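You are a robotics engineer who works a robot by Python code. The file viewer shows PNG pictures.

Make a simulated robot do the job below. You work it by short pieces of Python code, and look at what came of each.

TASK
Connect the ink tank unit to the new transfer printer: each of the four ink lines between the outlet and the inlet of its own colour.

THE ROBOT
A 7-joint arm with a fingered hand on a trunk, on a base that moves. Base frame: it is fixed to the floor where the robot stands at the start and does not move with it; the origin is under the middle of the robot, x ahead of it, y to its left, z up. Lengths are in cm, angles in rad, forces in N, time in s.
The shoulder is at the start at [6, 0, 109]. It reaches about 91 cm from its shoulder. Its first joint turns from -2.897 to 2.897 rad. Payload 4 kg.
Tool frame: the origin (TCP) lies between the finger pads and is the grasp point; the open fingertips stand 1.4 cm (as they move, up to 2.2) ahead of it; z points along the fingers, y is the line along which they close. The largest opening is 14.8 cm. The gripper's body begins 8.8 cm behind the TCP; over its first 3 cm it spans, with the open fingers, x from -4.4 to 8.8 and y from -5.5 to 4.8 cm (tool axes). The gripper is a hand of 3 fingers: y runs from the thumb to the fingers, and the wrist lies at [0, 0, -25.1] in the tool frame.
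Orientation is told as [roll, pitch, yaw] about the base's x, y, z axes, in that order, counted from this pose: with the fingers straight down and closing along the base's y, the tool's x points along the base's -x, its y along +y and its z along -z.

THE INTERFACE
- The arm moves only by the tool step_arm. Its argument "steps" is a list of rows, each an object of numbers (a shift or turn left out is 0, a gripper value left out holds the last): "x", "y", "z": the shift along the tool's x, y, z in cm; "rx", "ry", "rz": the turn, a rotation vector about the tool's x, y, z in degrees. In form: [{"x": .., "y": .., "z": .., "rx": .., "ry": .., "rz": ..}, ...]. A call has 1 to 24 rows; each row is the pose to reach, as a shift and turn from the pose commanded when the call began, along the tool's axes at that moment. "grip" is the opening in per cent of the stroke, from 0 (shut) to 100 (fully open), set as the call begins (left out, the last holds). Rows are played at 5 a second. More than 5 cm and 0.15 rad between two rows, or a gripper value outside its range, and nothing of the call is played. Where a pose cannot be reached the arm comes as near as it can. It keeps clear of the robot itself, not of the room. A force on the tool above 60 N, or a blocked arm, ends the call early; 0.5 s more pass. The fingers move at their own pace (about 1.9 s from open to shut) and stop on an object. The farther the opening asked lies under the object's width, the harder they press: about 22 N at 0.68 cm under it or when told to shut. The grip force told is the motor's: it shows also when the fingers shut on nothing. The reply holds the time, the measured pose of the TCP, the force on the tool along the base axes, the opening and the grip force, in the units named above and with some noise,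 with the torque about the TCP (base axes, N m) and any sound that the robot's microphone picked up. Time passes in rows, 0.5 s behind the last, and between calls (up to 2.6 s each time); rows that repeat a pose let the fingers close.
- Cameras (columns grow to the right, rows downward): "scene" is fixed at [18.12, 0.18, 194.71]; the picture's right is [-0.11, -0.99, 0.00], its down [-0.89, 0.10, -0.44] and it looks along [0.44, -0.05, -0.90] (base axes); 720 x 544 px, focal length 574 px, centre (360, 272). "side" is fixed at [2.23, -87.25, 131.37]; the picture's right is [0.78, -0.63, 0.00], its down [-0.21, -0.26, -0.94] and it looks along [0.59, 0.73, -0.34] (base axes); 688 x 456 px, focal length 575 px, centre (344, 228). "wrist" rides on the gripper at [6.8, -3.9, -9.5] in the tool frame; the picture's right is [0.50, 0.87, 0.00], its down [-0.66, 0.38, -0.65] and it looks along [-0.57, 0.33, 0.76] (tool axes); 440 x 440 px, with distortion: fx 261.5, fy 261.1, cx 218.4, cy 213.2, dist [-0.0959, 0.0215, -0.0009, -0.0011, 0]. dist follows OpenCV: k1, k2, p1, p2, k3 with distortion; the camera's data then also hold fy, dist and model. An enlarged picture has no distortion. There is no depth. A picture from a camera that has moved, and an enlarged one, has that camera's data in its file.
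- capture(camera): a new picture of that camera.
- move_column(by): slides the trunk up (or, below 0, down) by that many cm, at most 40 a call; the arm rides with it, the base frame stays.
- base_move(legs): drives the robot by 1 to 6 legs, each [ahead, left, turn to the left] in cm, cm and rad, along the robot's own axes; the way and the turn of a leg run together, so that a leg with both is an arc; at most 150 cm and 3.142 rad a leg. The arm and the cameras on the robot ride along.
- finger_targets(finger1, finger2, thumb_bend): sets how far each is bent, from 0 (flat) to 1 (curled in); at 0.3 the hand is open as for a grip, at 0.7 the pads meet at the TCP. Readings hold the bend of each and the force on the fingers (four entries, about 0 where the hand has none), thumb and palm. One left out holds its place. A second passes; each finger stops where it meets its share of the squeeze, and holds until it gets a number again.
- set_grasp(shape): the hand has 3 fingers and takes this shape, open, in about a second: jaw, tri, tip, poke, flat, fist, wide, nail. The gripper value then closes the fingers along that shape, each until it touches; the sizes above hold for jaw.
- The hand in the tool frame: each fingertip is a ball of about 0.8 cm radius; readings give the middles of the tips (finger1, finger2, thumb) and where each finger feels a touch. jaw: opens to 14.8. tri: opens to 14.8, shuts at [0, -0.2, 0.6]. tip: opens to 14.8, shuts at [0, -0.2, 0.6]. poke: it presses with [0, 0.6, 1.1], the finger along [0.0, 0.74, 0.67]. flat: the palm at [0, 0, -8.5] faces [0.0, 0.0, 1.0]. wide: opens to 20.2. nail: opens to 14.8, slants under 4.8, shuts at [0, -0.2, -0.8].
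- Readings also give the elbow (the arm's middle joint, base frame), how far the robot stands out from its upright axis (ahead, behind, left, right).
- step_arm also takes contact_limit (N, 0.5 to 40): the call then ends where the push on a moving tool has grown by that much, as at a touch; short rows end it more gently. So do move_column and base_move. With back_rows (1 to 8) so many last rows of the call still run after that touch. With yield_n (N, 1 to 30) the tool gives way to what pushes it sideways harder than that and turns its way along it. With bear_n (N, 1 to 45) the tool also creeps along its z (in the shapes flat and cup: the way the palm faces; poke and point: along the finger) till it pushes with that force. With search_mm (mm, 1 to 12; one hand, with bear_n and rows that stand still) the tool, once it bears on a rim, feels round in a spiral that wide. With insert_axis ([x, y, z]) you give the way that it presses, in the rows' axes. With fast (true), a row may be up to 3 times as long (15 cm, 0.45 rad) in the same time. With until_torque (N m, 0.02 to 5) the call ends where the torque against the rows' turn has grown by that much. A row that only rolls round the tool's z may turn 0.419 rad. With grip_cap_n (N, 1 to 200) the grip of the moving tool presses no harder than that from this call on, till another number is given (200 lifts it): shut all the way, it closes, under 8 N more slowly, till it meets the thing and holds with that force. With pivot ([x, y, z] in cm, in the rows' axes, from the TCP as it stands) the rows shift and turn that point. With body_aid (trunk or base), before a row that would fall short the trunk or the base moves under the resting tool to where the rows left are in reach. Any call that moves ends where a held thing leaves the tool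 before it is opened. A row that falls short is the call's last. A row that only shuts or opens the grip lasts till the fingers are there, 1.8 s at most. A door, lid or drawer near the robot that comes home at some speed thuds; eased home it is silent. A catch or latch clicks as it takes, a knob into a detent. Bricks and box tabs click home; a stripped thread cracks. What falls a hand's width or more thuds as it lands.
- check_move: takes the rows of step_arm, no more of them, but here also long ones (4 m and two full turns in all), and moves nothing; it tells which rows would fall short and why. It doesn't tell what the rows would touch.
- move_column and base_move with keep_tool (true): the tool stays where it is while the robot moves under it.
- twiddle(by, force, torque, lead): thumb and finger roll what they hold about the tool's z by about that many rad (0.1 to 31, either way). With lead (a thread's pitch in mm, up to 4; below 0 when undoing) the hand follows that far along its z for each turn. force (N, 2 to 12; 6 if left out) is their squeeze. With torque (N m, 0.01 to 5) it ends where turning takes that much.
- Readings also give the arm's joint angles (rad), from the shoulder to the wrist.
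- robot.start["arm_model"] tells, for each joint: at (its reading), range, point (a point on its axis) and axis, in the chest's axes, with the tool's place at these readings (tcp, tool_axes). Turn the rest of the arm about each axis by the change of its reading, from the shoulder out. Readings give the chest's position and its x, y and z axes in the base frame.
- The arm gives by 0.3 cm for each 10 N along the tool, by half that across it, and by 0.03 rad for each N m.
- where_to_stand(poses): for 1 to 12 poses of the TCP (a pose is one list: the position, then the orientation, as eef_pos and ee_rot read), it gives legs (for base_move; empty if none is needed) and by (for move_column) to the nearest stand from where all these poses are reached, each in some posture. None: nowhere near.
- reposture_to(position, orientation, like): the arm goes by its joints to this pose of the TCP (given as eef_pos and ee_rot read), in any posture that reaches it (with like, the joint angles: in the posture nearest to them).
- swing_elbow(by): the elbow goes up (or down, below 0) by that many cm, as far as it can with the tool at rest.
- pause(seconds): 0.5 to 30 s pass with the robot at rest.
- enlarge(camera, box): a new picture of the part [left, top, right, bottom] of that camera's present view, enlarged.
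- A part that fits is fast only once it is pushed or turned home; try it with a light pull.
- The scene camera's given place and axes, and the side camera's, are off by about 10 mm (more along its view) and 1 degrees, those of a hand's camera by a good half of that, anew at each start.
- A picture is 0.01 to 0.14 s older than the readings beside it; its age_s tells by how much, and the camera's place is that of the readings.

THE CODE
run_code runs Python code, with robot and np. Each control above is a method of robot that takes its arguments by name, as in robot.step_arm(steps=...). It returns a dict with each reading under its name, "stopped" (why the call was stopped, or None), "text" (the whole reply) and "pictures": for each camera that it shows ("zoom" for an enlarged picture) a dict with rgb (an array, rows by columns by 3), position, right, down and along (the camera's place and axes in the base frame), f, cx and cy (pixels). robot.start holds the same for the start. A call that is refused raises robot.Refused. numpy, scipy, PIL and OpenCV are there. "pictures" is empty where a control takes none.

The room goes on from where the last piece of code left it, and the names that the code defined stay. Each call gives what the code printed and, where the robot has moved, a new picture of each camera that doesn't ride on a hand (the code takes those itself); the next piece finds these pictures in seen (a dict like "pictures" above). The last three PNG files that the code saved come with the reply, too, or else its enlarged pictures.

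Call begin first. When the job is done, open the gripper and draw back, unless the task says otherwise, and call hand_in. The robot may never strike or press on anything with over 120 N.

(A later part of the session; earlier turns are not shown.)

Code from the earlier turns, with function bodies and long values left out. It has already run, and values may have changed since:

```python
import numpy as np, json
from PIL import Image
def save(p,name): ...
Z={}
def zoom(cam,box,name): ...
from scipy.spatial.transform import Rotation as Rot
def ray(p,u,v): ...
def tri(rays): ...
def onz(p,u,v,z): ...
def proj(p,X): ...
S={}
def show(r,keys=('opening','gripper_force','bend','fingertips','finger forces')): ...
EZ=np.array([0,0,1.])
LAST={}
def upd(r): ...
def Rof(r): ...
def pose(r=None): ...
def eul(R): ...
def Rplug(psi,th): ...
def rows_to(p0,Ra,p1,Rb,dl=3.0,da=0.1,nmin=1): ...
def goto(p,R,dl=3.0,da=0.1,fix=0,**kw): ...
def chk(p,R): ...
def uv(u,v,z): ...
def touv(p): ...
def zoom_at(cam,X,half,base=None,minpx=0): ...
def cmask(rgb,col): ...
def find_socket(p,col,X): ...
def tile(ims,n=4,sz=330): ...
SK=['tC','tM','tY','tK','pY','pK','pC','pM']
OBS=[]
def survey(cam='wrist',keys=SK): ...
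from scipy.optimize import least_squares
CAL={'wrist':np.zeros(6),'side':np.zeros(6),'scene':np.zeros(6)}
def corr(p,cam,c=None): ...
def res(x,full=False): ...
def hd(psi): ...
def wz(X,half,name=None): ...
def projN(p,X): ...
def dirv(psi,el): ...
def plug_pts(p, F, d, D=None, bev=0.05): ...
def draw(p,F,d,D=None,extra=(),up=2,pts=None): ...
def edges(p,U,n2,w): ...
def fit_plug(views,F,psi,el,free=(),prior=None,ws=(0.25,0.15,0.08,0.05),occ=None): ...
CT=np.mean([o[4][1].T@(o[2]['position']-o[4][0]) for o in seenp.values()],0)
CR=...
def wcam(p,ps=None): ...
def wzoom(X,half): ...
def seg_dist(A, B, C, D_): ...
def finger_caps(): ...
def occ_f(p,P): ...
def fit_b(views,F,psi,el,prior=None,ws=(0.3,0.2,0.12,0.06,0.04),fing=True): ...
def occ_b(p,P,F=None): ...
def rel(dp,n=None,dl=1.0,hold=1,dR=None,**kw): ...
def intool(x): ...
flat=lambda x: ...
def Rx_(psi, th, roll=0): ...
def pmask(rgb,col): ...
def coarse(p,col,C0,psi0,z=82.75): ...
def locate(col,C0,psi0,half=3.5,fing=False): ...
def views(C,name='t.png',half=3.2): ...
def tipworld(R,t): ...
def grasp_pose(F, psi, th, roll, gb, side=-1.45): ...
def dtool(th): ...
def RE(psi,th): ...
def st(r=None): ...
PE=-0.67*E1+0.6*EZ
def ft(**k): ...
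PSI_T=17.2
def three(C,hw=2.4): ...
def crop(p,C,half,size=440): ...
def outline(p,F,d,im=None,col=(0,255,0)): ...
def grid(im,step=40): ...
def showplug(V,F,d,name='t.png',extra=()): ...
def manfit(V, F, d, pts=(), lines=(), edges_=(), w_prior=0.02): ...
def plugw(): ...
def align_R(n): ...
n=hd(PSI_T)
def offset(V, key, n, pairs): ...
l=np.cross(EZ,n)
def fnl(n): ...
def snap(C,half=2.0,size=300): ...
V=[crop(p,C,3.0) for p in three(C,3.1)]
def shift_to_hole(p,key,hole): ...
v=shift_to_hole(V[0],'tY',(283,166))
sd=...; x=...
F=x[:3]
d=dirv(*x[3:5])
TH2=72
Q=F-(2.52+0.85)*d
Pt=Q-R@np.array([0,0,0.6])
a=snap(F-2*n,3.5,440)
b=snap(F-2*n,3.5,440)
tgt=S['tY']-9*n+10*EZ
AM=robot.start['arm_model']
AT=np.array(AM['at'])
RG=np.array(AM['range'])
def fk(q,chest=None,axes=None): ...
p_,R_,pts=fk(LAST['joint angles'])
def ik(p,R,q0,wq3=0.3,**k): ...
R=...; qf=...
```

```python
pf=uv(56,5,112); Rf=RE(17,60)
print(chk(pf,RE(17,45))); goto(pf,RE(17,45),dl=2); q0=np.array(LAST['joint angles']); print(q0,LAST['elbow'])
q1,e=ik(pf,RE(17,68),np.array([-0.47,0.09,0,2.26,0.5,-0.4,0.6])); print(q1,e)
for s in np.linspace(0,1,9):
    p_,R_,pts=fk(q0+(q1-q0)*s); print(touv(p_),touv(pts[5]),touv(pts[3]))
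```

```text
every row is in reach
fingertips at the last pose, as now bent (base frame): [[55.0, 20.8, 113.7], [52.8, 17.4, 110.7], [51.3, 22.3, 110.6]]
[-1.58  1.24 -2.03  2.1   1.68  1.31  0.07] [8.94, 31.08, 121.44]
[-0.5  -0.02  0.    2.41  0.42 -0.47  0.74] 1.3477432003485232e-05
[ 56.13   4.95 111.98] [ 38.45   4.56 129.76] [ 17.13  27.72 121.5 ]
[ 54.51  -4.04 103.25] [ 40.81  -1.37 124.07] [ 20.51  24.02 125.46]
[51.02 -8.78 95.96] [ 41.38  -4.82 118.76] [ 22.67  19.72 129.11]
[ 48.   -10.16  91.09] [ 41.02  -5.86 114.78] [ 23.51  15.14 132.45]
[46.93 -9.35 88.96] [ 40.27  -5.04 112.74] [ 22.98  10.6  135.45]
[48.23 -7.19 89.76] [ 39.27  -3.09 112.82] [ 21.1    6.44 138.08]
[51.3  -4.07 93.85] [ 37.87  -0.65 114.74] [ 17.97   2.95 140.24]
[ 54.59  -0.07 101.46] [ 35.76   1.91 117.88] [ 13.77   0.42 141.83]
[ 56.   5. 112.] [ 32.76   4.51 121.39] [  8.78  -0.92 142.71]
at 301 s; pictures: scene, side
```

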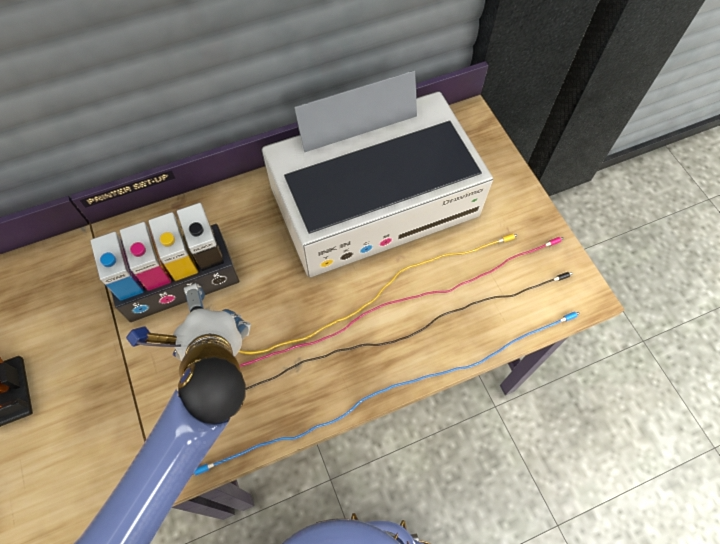

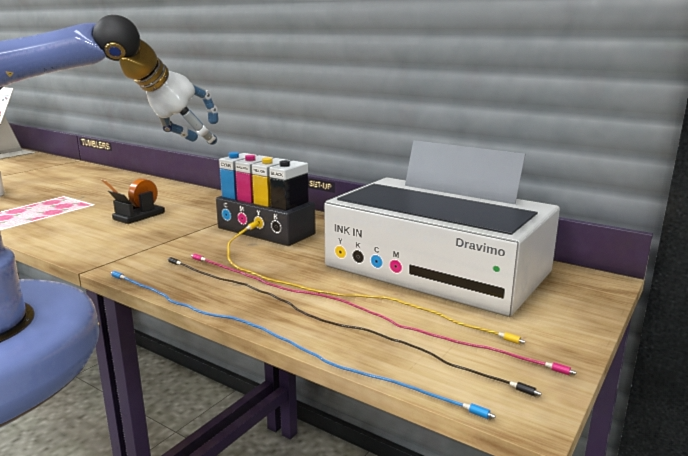

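```python
r=upd(robot.swing_elbow(by=25)); print(r['text'])
q0=np.array(LAST['joint angles'])
q1,e=ik(pf,RE(17,68),np.array([-0.47,0.09,0,2.26,0.5,-0.4,0.6])); print(q1,e)
for s in np.linspace(0,1,7):
    p_,R_,pts=fk(q0+(q1-q0)*s); print(touv(p_),touv(pts[5]),touv(pts[3]))
```

```text
time_s: 303.5
eef_pos: [52.67, 20.15, 112.13]
ee_rot: [0.462, 0.655, -2.161]
ft_force: [-0.5, -0.4, -0.1]
torque: [0.01, 0.01, -0.02]
opening: 4.07
gripper_force: 0.1
shape: jaw
bend: [0.59, 0.59, 0.59]
finger forces: [0.0, 0.0, 0.0, 0.0, 0.0, 0.0]
fingertips: [[2.47, 1.34, 0.62], [-2.49, 1.47, 0.59], [0.1, -2.94, 0.57]]
joint angles: [-2.002, 0.204, -1.667, 2.096, 0.415, 0.3, 0.817]
elbow: [6.38, 7.77, 141.86]
out of reach, approached as far as the arm can: row 1
trunk travel left (down, up): [-52.5, 6.5]
robot x, y, heading: [-0.06, -0.12, 0.004]
stands out: [56.5, 28.5, 32.2, 26.1]
chest position: [-0.05, 0.02, 108.94]
chest axes: [[1.0, 0.0, 0.0], [0.0, 1.0, -0.0003], [0.0, 0.0003, 1.0]]
[-0.5  -0.02  0.    2.41  0.42 -0.47  0.74] 1.3461503899252753e-05
[ 56.16   4.97 112.02] [ 38.48   4.57 129.78] [  8.32   5.37 141.99]
[ 56.7    4.77 109.37] [ 38.64   4.3  126.76] [  9.91   4.29 142.04]
[ 56.93   4.73 107.88] [ 38.18   4.05 124.5 ] [ 10.84   2.93 142.12]
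[ 56.98   4.8  107.56] [ 37.25   3.92 123.  ] [ 11.11   1.52 142.24]
[ 56.87   4.89 108.32] [ 35.97   3.95 122.13] [ 10.77   0.28 142.39]
[ 56.56   4.96 109.91] [ 34.44   4.15 121.67] [  9.92  -0.58 142.54]
[ 56.   5. 112.] [ 32.76   4.51 121.39] [  8.75  -0.91 142.68]
at 304 s; pictures: scene, side
```

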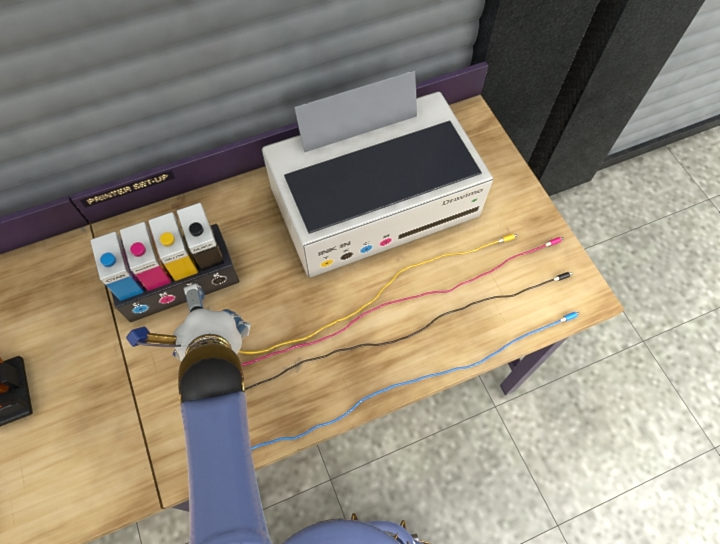

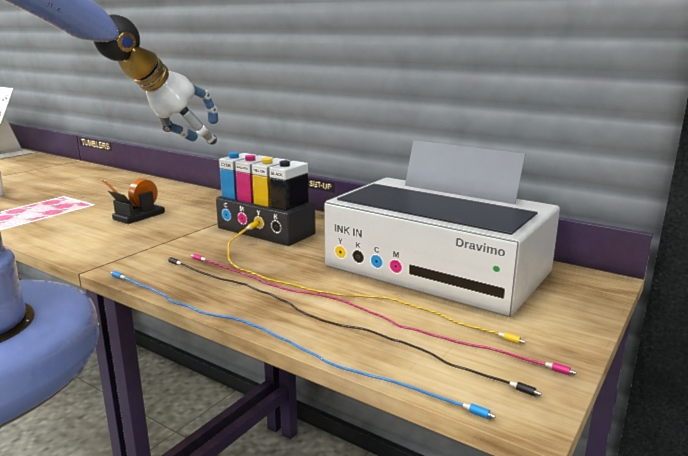

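```python
r=upd(robot.reposture_to(position=pf.tolist(),orientation=eul(RE(17,68)).tolist(),like=q1.tolist())); print(r['stopped'],r['joint angles'],r['elbow'])
def go(p,R,**k):
    t=chk(p,R)
    if not t.startswith('every row'): raise RuntimeError(t)
    r=goto(p,R,**k)
    if r['stopped']: raise RuntimeError(r['stopped'])
    return r
R=RE(PSI_T,TH2)
go(Pt+5*EZ-1.0*n,R,dl=2); print(LAST['joint angles'],LAST['elbow'])
go(Pt,R,dl=0.5,fix=1,contact_limit=4); upd(robot.pause(seconds=0.5)); st(); print(LAST['joint angles'],LAST['elbow'])
C=F-1.5*n
V=[crop(p,C,3.0) for p in three(C,3.1)]
P,R=pose(); showplug(V,F,d,extra=[S['tY'],P+R@np.array([0,0,0.6])])
```

```text
None [-0.96, -0.021, -0.456, 2.414, 0.443, -0.469, 0.717] [8.83, 1.25, 142.46]
[-0.789, 0.862, -0.316, 2.002, 0.237, -0.911, 1.216] [26.35, 19.09, 127.9]
pos [64.9 27.7 86.4] F [0.33, 0.11, 0.21] b [0.59, 0.59, 0.59] ff [0.0, 0.0, 0.0] tips [[-1.42, 2.52, 0.59], [-1.38, -2.6, 0.57]] touch [None, None, None]  
[-0.766, 1.007, -0.291, 1.911, 0.253, -0.953, 1.237] [28.56, 20.15, 124.02]
at 313 s; pictures: scene, side, t.png
```

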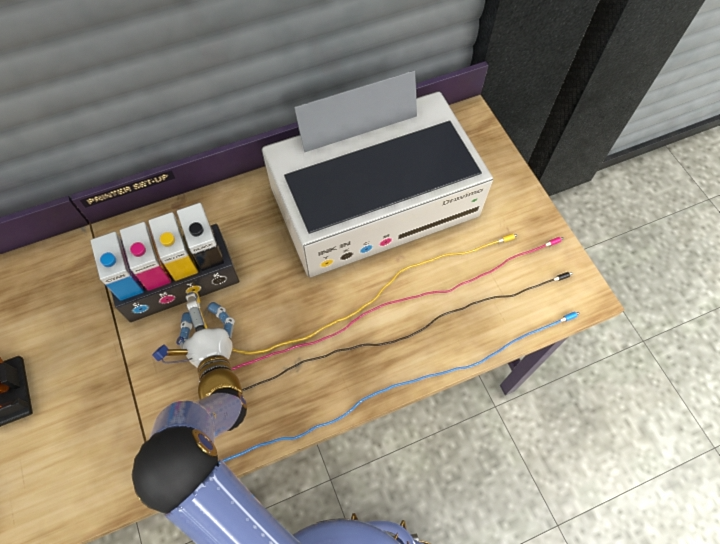

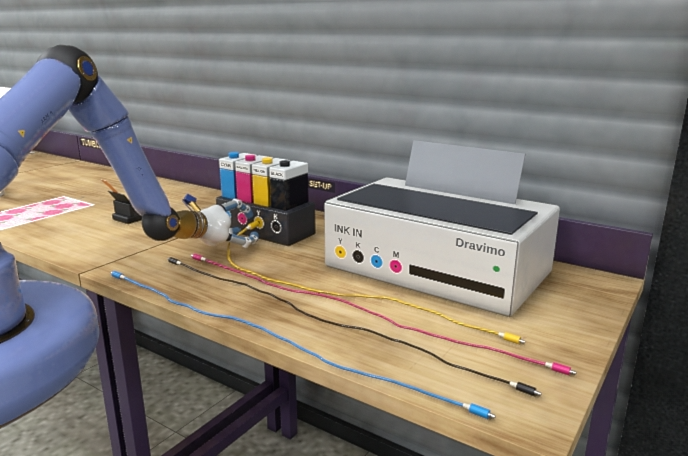

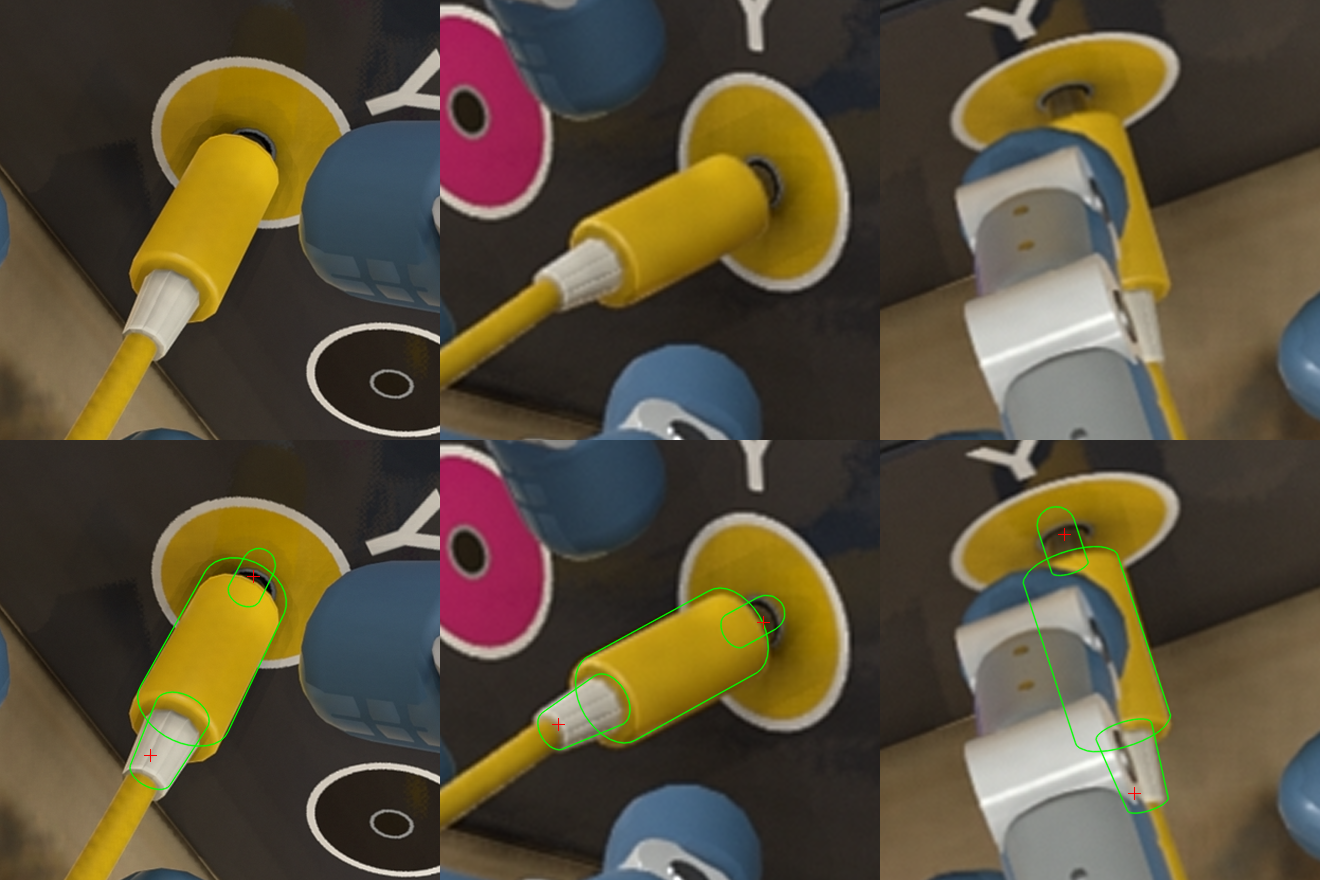

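```python
upd(robot.step_arm(steps=[{}]*7,grip=0)); print(fnl(n)); st()
P,R=pose(); Qn=P+R@np.array([0,0,0.6]); q=S['tY']-Qn; print(q@n,q@l,q[2])
rel((q@l)*l+q[2]*EZ,n=2,hold=2); print(fnl(n)); st()
C=S['tY']-1.2*n; ims=[snap(C,2.5)]
for i in range(6):
    rel(0.25*n,n=3,hold=3,contact_limit=10); print(i,fnl(n),end=' '); st(); ims.append(snap(C,2.5))
    if LAST['stopped'] or fnl(n)[0]<-13: break
Image.fromarray(tile(ims,4,300)).save('t.png')
```

```text
[-0.94 -0.2   1.26]
pos [64.9  27.7  86.68] F [-0.84, -0.47, 1.26] b [0.7, 0.69, 0.7] ff [18.6, 13.6, 11.9] tips [[-0.43, 0.88, 0.75], [-0.39, -0.64, 0.58]] touch [[0.67, 0.33, 1.43], [-0.22, 0.38, 0.7], [-0.26, -0.21, 0.59]]  
3.8700788003566293 -0.22367467482474296 0.13941097487008847
[-1.54  0.49  3.53]
pos [64.98 27.31 86.81] F [-1.62, 0.01, 3.53] b [0.7, 0.69, 0.7] ff [17.5, 13.2, 12.4] tips [[-0.43, 0.88, 0.75], [-0.39, -0.64, 0.58]] touch [[0.7, 0.15, 1.39], [-0.34, 0.47, 0.73], [-0.4, -0.19, 0.63]]  
0 [-5.31 -0.21  3.74] pos [64.87 27.39 86.74] F [-5.01, -1.77, 3.74] b [0.7, 0.69, 0.7] ff [18.7, 13.9, 13.2] tips [[-0.43, 0.88, 0.75], [-0.39, -0.64, 0.58]] touch [[0.65, 0.19, 1.48], [-0.35, 0.4, 0.72], [-0.36, -0.17, 0.65]]  
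1 [-10.1    0.22   4.56] pos [65.11 27.34 86.81] F [-9.71, -2.78, 4.56] b [0.7, 0.69, 0.7] ff [21.3, 14.7, 13.7] tips [[-0.43, 0.88, 0.75], [-0.39, -0.64, 0.58]] touch [[0.71, 0.15, 1.37], [-0.35, 0.39, 0.68], [-0.35, -0.16, 0.58]]  
2 [-9.17 -0.1   4.72] pos [65.19 27.61 86.8 ] F [-8.73, -2.81, 4.72] b [0.7, 0.69, 0.7] ff [20.8, 14.7, 13.8] tips [[-0.43, 0.88, 0.75], [-0.39, -0.64, 0.58]] touch [[0.68, 0.12, 1.4], [-0.29, 0.38, 0.7], [-0.29, -0.17, 0.64]]  
3 [-10.96   0.55   5.23] pos [65.5  27.52 86.86] F [-10.63, -2.72, 5.23] b [0.7, 0.69, 0.7] ff [20.8, 14.7, 14.5] tips [[-0.43, 0.88, 0.75], [-0.39, -0.64, 0.58]] touch [[0.6, 0.08, 1.49], [-0.31, 0.42, 0.64], [-0.32, -0.1, 0.61]]  ['heard: snap']
4 [-15.73   1.01   6.46] pos [65.51 27.55 86.87] F [-15.32, -3.69, 6.46] b [0.7, 0.69, 0.7] ff [23.2, 15.3, 15.1] tips [[-0.43, 0.88, 0.75], [-0.39, -0.64, 0.58]] touch [[0.59, 0.05, 1.4], [-0.28, 0.36, 0.71], [-0.34, -0.08, 0.54]]
at 324 s; pictures: scene, side, t.png
```

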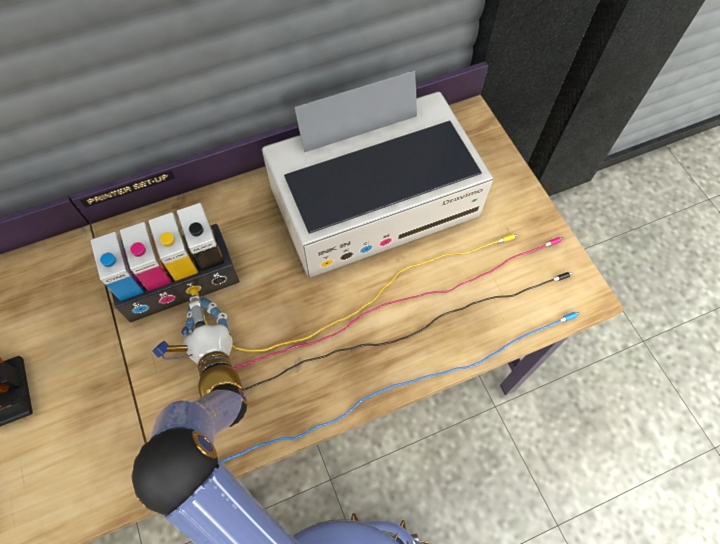

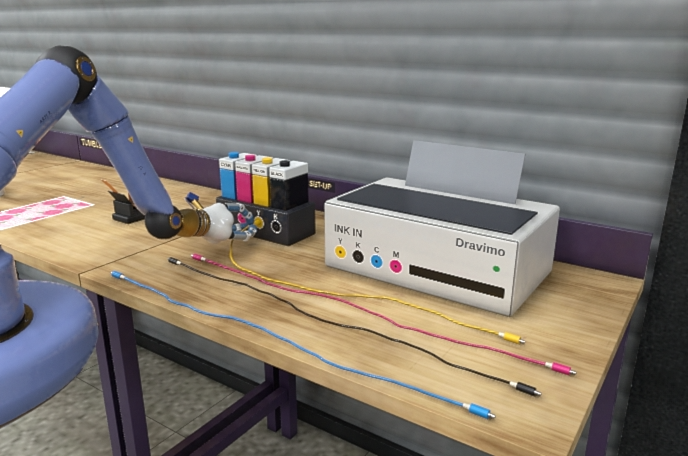

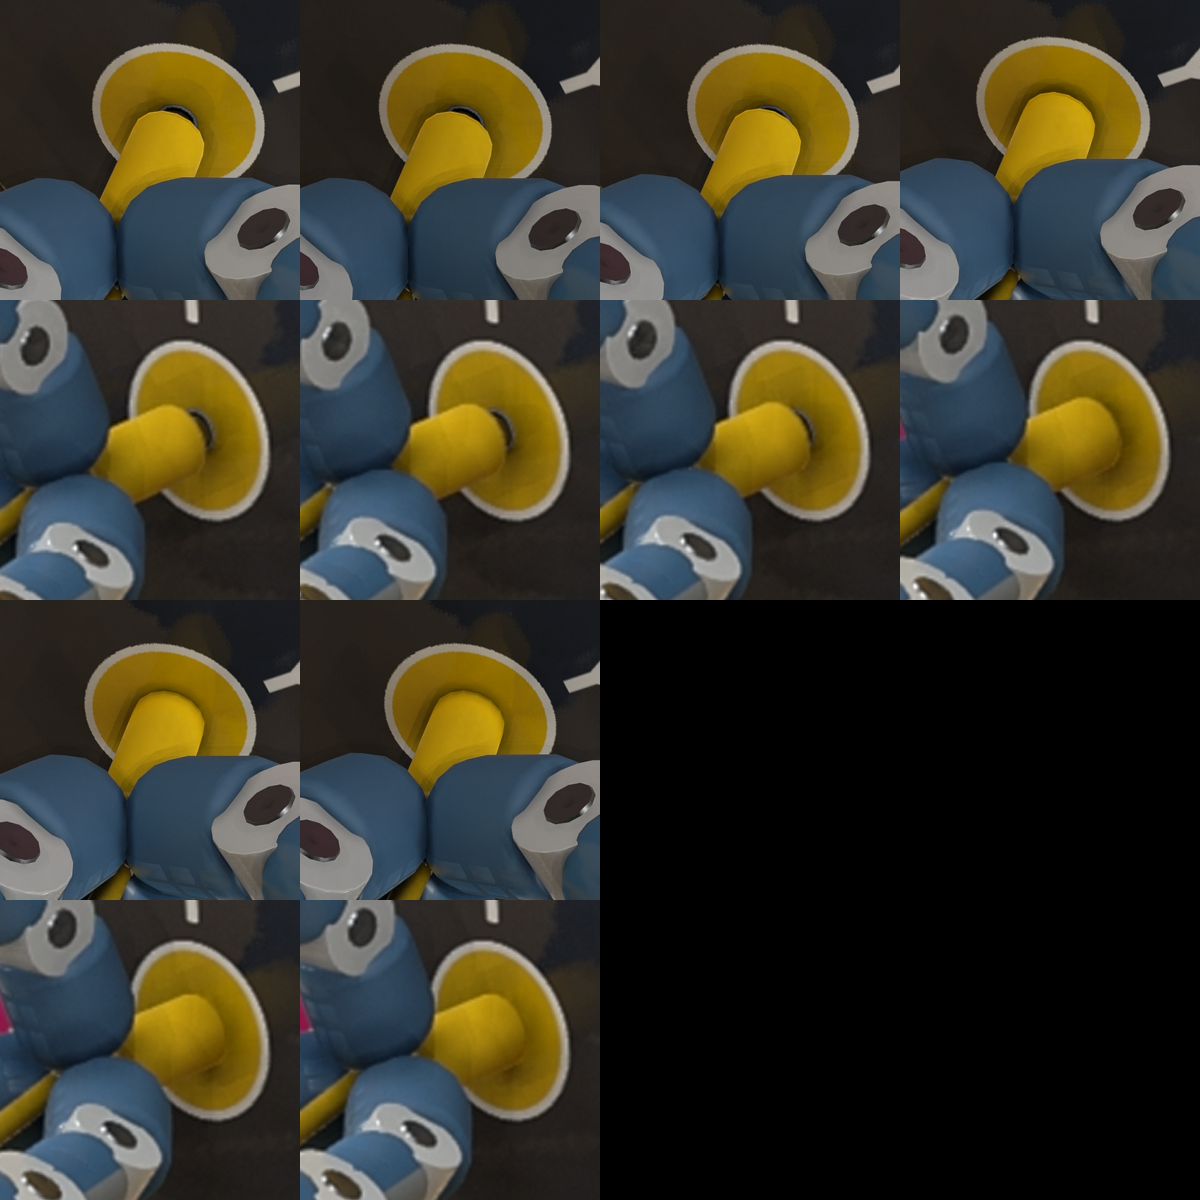

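```python
rel(-0.5*n+0.25*EZ,n=3,hold=3); print(fnl(n)); 
for i in range(4):
    rel(-0.15*n,n=2,hold=3); print(fnl(n),end=' '); st()
    if fnl(n)[0]>3.5: break
rel(0.15*n,n=2,hold=1)
upd(robot.step_arm(steps=[{}]*6,grip=28)); st()
rel(1.0*EZ,n=2); upd(robot.pause(seconds=0.5))
F=S['tY']-0.02*n; C=F-1.2*n
V=[crop(p,C,3.0) for p in three(C,3.1)]
showplug(V,F,n,extra=[S['tY']])
```

```text
[-5.24  1.43  1.5 ]
[-2.96  0.84  1.59] pos [65.44 27.6  86.96] F [-3.08, -0.07, 1.59] b [0.7, 0.69, 0.7] ff [15.9, 14.3, 14.0] tips [[-0.43, 0.88, 0.75], [-0.39, -0.64, 0.58]] touch [[0.6, 0.07, 1.41], [-0.36, 0.44, 0.68], [-0.26, -0.27, 0.68]]  
[-0.19  1.31  2.33] pos [65.49 27.51 86.89] F [-0.57, 1.2, 2.33] b [0.7, 0.69, 0.7] ff [17.1, 13.8, 13.6] tips [[-0.43, 0.88, 0.75], [-0.39, -0.64, 0.58]] touch [[0.57, 0.11, 1.4], [-0.38, 0.46, 0.7], [-0.24, -0.22, 0.57]]  
[3.29 1.08 2.37] pos [65.45 27.48 86.91] F [2.82, 2.0, 2.37] b [0.7, 0.69, 0.7] ff [15.5, 13.2, 12.9] tips [[-0.43, 0.88, 0.75], [-0.39, -0.64, 0.58]] touch [[0.55, -0.04, 1.41], [-0.27, 0.37, 0.72], [-0.17, -0.24, 0.57]]  
[4.71 0.54 3.22] pos [65.45 27.46 86.9 ] F [4.34, 1.91, 3.22] b [0.7, 0.69, 0.7] ff [16.5, 13.3, 12.6] tips [[-0.43, 0.88, 0.75], [-0.39, -0.64, 0.58]] touch [[0.63, 0.11, 1.42], [-0.31, 0.34, 0.68], [-0.25, -0.24, 0.57]]  
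pos [65.37 27.45 86.96] F [0.92, 0.1, 0.49] b [0.59, 0.59, 0.59] ff [0.0, 0.1, 0.0] tips [[-1.45, 2.49, 0.61], [-1.51, -2.49, 0.47]] touch [None, None, None]
at 334 s; pictures: scene, side, t.png
```

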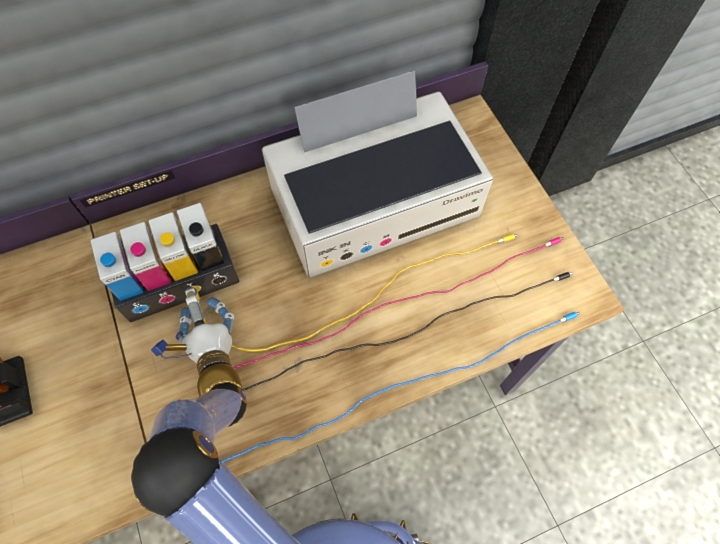

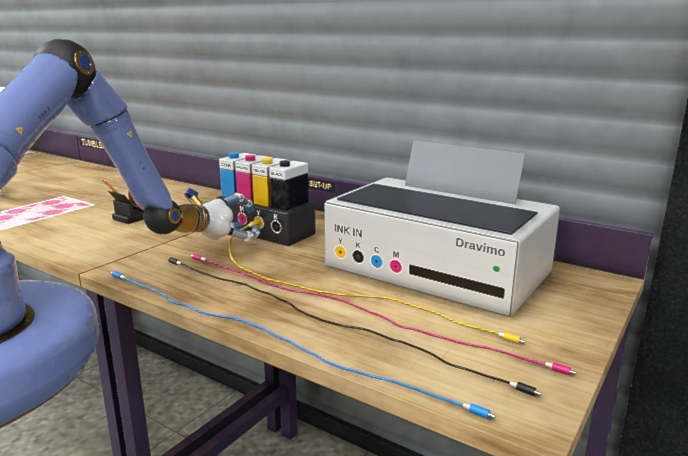

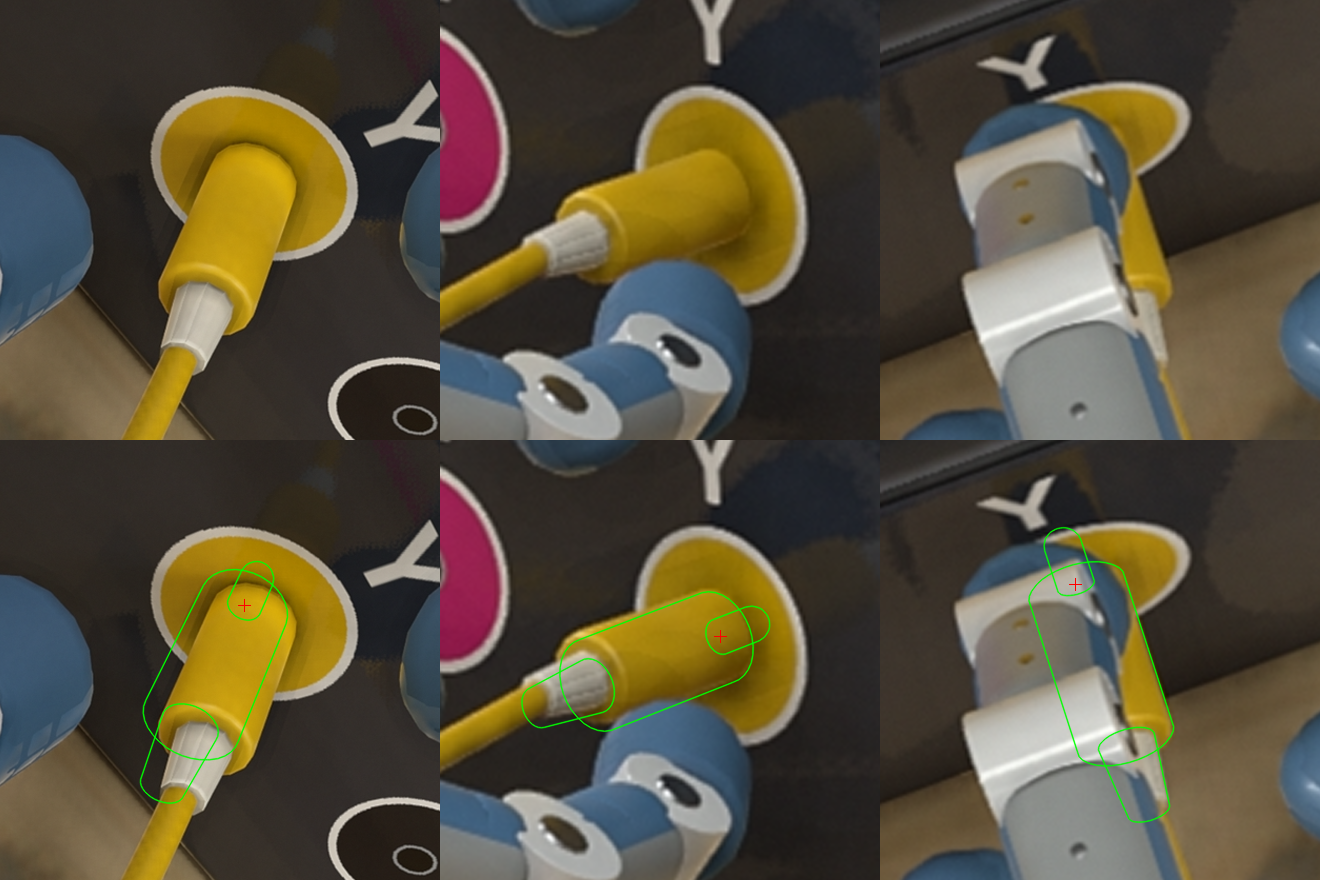

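```python
P,R=pose()
go(P+4*EZ-0.5*n,R,dl=0.8); upd(robot.pause(seconds=0.5)); survey(keys=['tC','tM','tK'])
for u,v,z,ps,th in ((67,15,92,17,55),(67,3,91,17,55),(62,-8,92,17,60),(63,-20,89,17,55),(63,-29,89,17,68),(58,-10,96,50,55),(60,10,94,70,55)):
    go(uv(u,v,z),RE(ps,th),dl=2); upd(robot.pause(seconds=0.6)); print(LAST['joint angles'],LAST['elbow']); survey(keys=[k for k in SK if k!='tY'])
def refit():
    poses=sorted({tuple(o[4][0]) for o in OBS if o[0]=='wrist'}); pi={p:i for i,p in enumerate(poses)}
    def res(x,full=False):
        cal={'wrist':x[:6],'side':x[6:12],'scene':x[12:18]}; X=dict(zip(SK,x[18:42].reshape(-1,3))); nz=x[42:].reshape(-1,6); out=[]
        for cam,k,p,c,ps in OBS:
            if cam=='wrist':
                e=nz[pi[tuple(ps[0])]]; P=ps[0]+e[:3]; R=Rot.from_rotvec(e[3:]).as_matrix()@ps[1]
                p=dict(p); p['position']=P+R@CT; p['right'],p['down'],p['along']=(R@CR).T
            q=corr(p,cam,cal[cam]); dep=(X[k]-q['position'])@q['along']
            out+=list((proj(q,X[k])-c)/p['f']*dep/0.015)
        if full: return np.array(out).reshape(-1,2)*0.015
        out+=list(x[:3]/0.6)+list(x[3:6]/0.012)+list(x[6:9]/1.2)+list(x[9:12]/0.02)+list(x[12:15]/1.2)+list(x[15:18]/0.02)+list((nz/np.r_[[.06]*3,[.0015]*3]).ravel())
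        z=np.array([X[k][2] for k in SK]); out+=list((z[:4]-z[:4].mean())/0.01)+list((z[4:]-z[4:].mean())/0.01)
        return np.array(out)
    x0=np.r_[CAL['wrist'],CAL['side'],CAL['scene'],np.concatenate([S[k] for k in SK]),np.zeros(6*len(poses))]
    so=least_squares(res,x0,loss='soft_l1',x_scale='jac'); x=so.x; sd=np.sqrt(np.diag(np.linalg.inv(so.jac.T@so.jac)))
    for i,nm in enumerate(CAL): CAL[nm]=x[6*i:6*i+6]; print(nm,x[6*i:6*i+3],np.degrees(x[6*i+3:6*i+6]),sd[6*i:6*i+3])
    for k,X in zip(SK,x[18:42].reshape(-1,3)): print(k,X,X-S[k]); S[k]=X
    print('rms',np.sqrt((res(x,True)**2).mean(0)),'pose noise',x[42:].reshape(-1,6).std(0)*[1,1,1,100,100,100])
refit()
for a,b in (('tC','tK'),('pY','pM')):
    q=S[a]-S[b]; print(np.degrees(np.arctan2(q[1],q[0]))-90,np.linalg.norm(q)/3)
```

```text
wrist ['tM']
[-0.935, 0.73, -0.351, 1.922, 0.426, -0.401, 1.058] [21.74, 19.51, 131.68]
wrist ['tC', 'tM', 'tK']
[-0.55, 0.674, -0.202, 2.032, 0.005, -0.506, 1.199] [26.47, 11.63, 132.77]
wrist ['tK', 'pY']
[-0.26, 0.627, -0.202, 2.234, -0.332, -0.798, 1.286] [28.16, 5.28, 134.11]
wrist ['pY', 'pK', 'pM']
[0.026, 0.731, -0.206, 2.014, -0.768, -0.703, 1.51] [31.36, -1.51, 131.64]
wrist ['pY', 'pM']
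[0.225, 0.918, -0.232, 1.869, -0.817, -1.035, 1.468] [33.87, -7.47, 126.75]
wrist ['pK', 'pC']
[0.035, 0.543, -0.237, 2.054, -1.501, -0.925, 1.754] [26.32, -1.63, 136.04]
wrist ['tK', 'pY', 'pK', 'pC', 'pM']
pose error 0.35 0.22
[-0.213, 0.623, -0.075, 1.976, -1.499, -0.845, 1.735] [28.08, 4.46, 134.15]
wrist ['tC', 'tK']
wrist [ 0.13 -0.27  0.12] [ 0.02 -0.1   0.44] [0.04 0.04 0.06]
side [ 0.19  0.11 -0.67] [ 0.5   0.13 -0.07] [0.47 0.71 0.51]
scene [-0.29  0.36  0.17] [-0.21  0.14 -0.71] [0.63 1.03 0.17]
tC [66.12 39.27 86.45] [ 0.18 -0.04 -0.16]
tM [67.74 34.01 86.46] [ 0.18 -0.03 -0.18]
tY [69.37 28.76 86.45] [ 0.16 -0.04 -0.18]
tK [70.99 23.48 86.46] [ 0.16 -0.04 -0.21]
pY [72.74  0.99 86.46] [ 0.16 -0.08 -0.28]
pK [74.02 -3.33 86.46] [ 0.15 -0.11 -0.29]
pC [75.29 -7.65 86.46] [ 0.13 -0.13 -0.3 ]
pM [ 76.55 -11.96  86.46] [ 0.13 -0.16 -0.32]
rms [0. 0.] pose noise [0.05 0.03 0.05 0.07 0.06 0.06]
17.16482805495741 5.50821877223962
16.391136243828768 4.501080824521533
at 354 s; pictures: scene, side, 739_zoom.png, 740_zoom.png, 741_zoom.png
```

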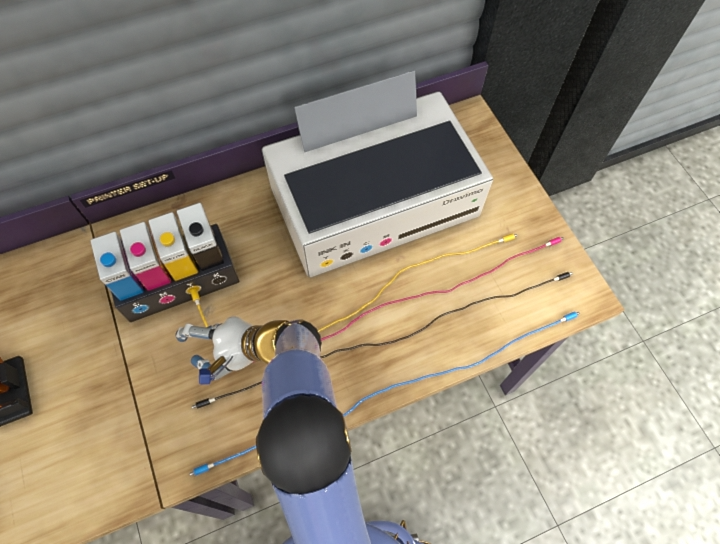

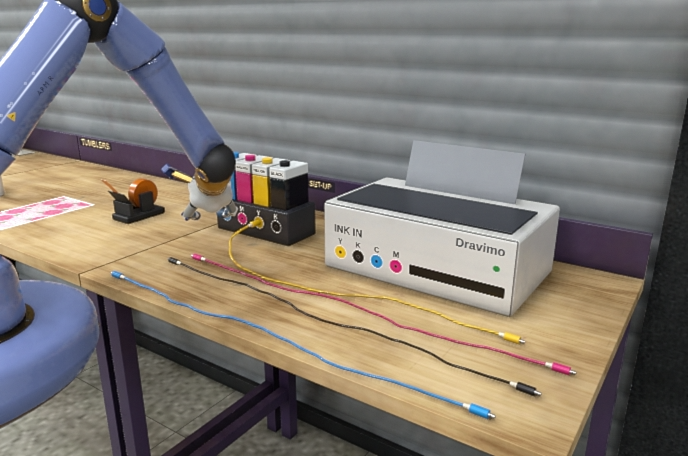

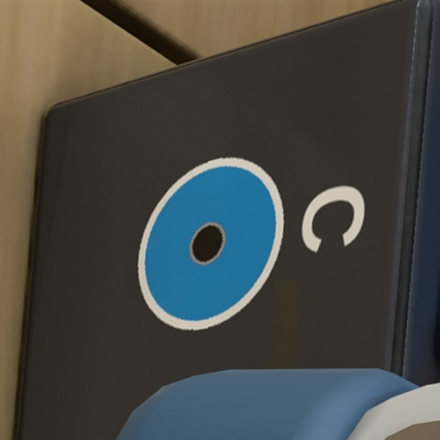

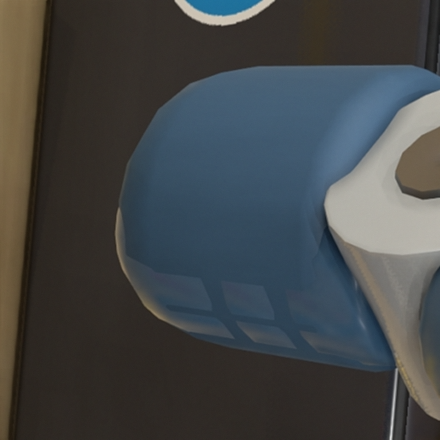

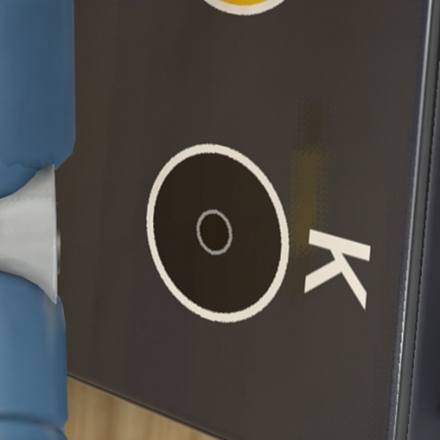

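```python
PSI_T=17.16; PSI_P=16.4; ZT=81.97; ZP=82.62
go(uv(55,-12,104),RE(60,50),dl=2.5)
p=corr(robot.enlarge(camera='scene',box=[110,270,330,490])['pictures']['zoom'],'scene'); save(p,'s.png'); Z['o']=p
save(robot.enlarge(camera='side',box=[150,190,340,310])['pictures']['zoom'],'t.png')
```

```text
at 356 s; pictures: scene, side, s.png, t.png
```

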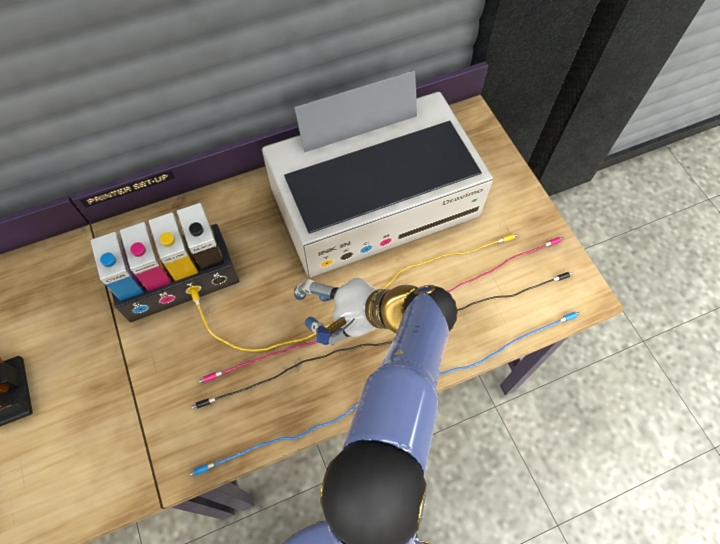

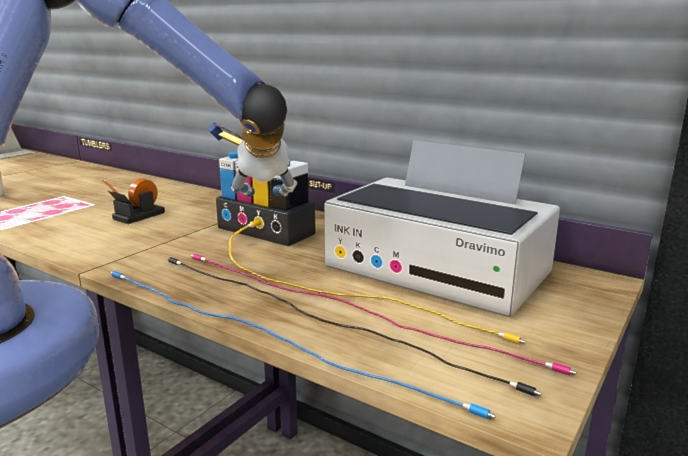

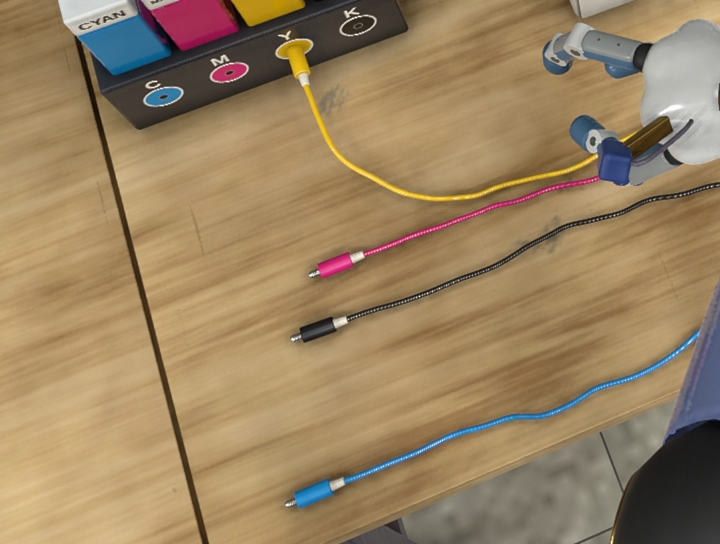

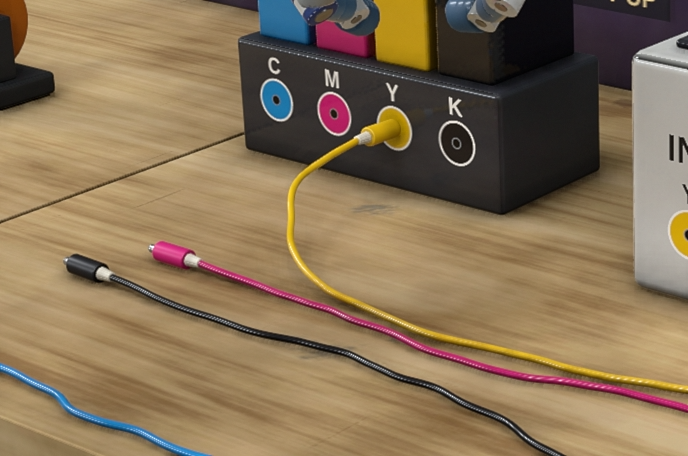

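```python
def ft(**k):
    return upd(robot.finger_targets(**k))
TH=55
def hover(col,C0,psi0):
    ft(finger1=0.715,finger2=0.58,thumb_bend=0.55)
    R=RE(psi0,TH); p=C0+4*EZ+2.2*np.cross(EZ,hd(psi0))+0.6*hd(psi0)
    P=pose()[0]
    go(p+5*EZ,R,dl=2.5); go(p,R,dl=1.5,contact_limit=5); upd(robot.pause(seconds=0.5)); print(LAST['joint angles'],LAST['elbow'])
    return locate(col,C0,psi0)
def coarse_z(): pass
coarse.__defaults__=(ZP,)
def pinch(x,gb=1.75,f2=0.715,tb=0.69):
    F=x[:3].copy(); psi=x[3]; R=RE(psi,TH); G=F-gb*hd(psi); G[2]=ZP
    ft(finger2=0.63,thumb_bend=0.63)
    go(G+2.4*EZ-R@PE,R,fix=1); go(G+1.1*EZ-R@PE,R,dl=0.4,contact_limit=4); st()
    rel([0,0,-1.1],n=22,contact_limit=2); st()
    a=snap(G,3,330)
    ft(finger2=0.66,thumb_bend=0.66)
    rel([0,0,-0.6],n=12,contact_limit=2.5); st()
    ft(finger2=f2,thumb_bend=tb); upd(robot.pause(seconds=1)); st()
    b=snap(G,3,330)
    rel([0,0,0.4],n=2); st()
    rel([0,0,1.0],n=4); upd(robot.pause(seconds=0.5)); st()
    c=snap(G+1.3*EZ,3,330)
    Image.fromarray(np.hstack([a,b,c])).save('t.png')
C0=onz(Z['o'],335,265,ZP); print(C0)
x=hover('M',C0,106)
```

```text
[51.72 26.08 82.62]
[-0.175, 0.918, -0.066, 1.651, -2.004, -1.173, 1.662] [34.39, 4.71, 126.73]
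plug M [ 51.37  27.31  82.41 107.2    0.  ] iou 0.92 sd [0.01 0.01 0.02 0.17 0.  ]
at 363 s; pictures: scene, side, loc.png
```

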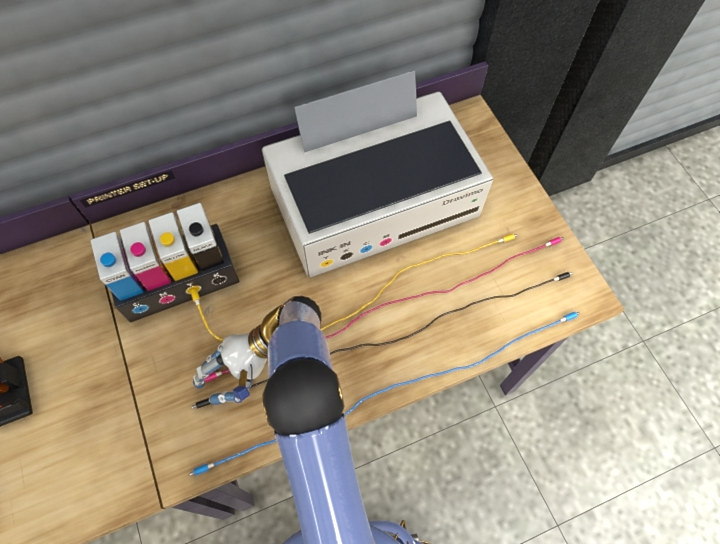

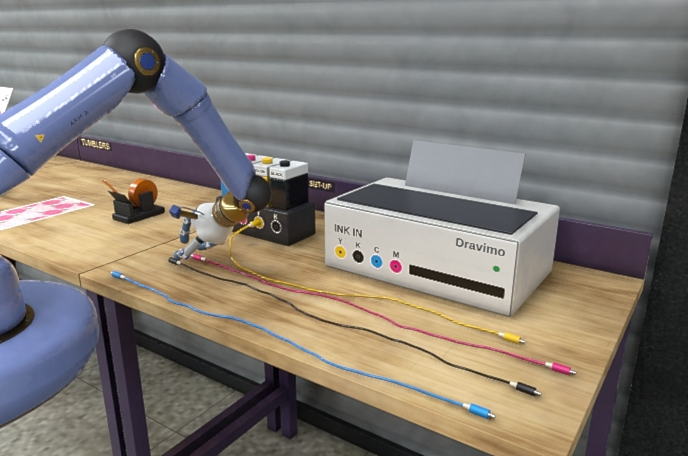

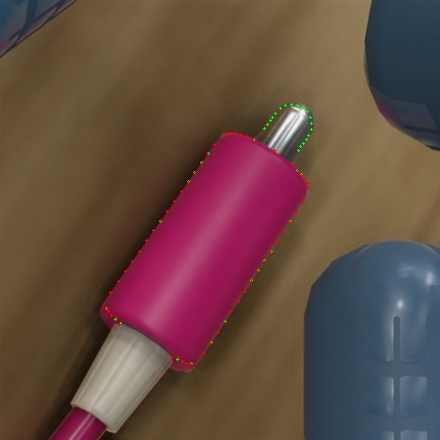

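```python
def toZ(x,w=0.6):
    P,R=pose(); c=P+R@CT; x=x.copy(); r=x[:3]-c; x[:3]=x[:3]+w*r*(ZP-x[2])/r[2]; return x
x=toZ(x); pinch(x)
```

```text
pos [51.77 25.66 84.77] F [0.3, -0.3, -0.8] b [0.71, 0.63, 0.64] ff [0.1, 0.0, 0.1] tips [[-1.09, 1.88, 0.62], [-1.08, -1.79, 0.61]] touch [None, None, None]  
pos [51.81 25.56 84.05] F [0.4, 0.4, 0.2] b [0.71, 0.63, 0.61] ff [0.1, 0.0, 0.8] tips [[-1.04, 1.79, 0.59], [-1.11, -1.88, 0.48]] touch [None, None, [-1.58, -1.8, 1.34]] STOP stopped in row 14: the force on the tool changed by as much as was ask 
pos [51.72 25.38 83.87] F [-0.1, -0.5, 2.1] b [0.71, 0.66, 0.68] ff [0.0, 1.1, 2.2] tips [[-0.76, 1.25, 0.64], [-0.76, -1.32, 0.67]] touch [None, [-0.85, 0.57, 0.69], [-0.95, -0.96, 1.27]] STOP stopped in row 8: the force on the tool changed by as much as was aske 
pos [51.72 25.4  83.83] F [-0.11, -0.25, 0.59] b [0.71, 0.67, 0.7] ff [0.0, 6.1, 6.9] tips [[-0.24, 1.25, 0.67], [-0.42, -0.76, 0.7]] touch [None, [-0.41, 0.81, 0.81], [-0.32, -0.32, 0.75]]  
pos [51.82 25.52 84.28] F [-0.1, 0.0, -0.6] b [0.71, 0.67, 0.7] ff [0.0, 5.9, 6.8] tips [[-0.24, 1.25, 0.67], [-0.42, -0.76, 0.7]] touch [None, [-0.45, 0.82, 0.76], [-0.36, -0.25, 0.78]]  
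pos [51.71 25.48 85.31] F [-0.11, -0.08, -0.63] b [0.71, 0.67, 0.7] ff [0.0, 5.9, 6.6] tips [[-0.24, 1.25, 0.67], [-0.42, -0.76, 0.7]] touch [None, [-0.31, 0.81, 0.84], [-0.33, -0.24, 0.76]]
at 377 s; pictures: scene, side, t.png
```

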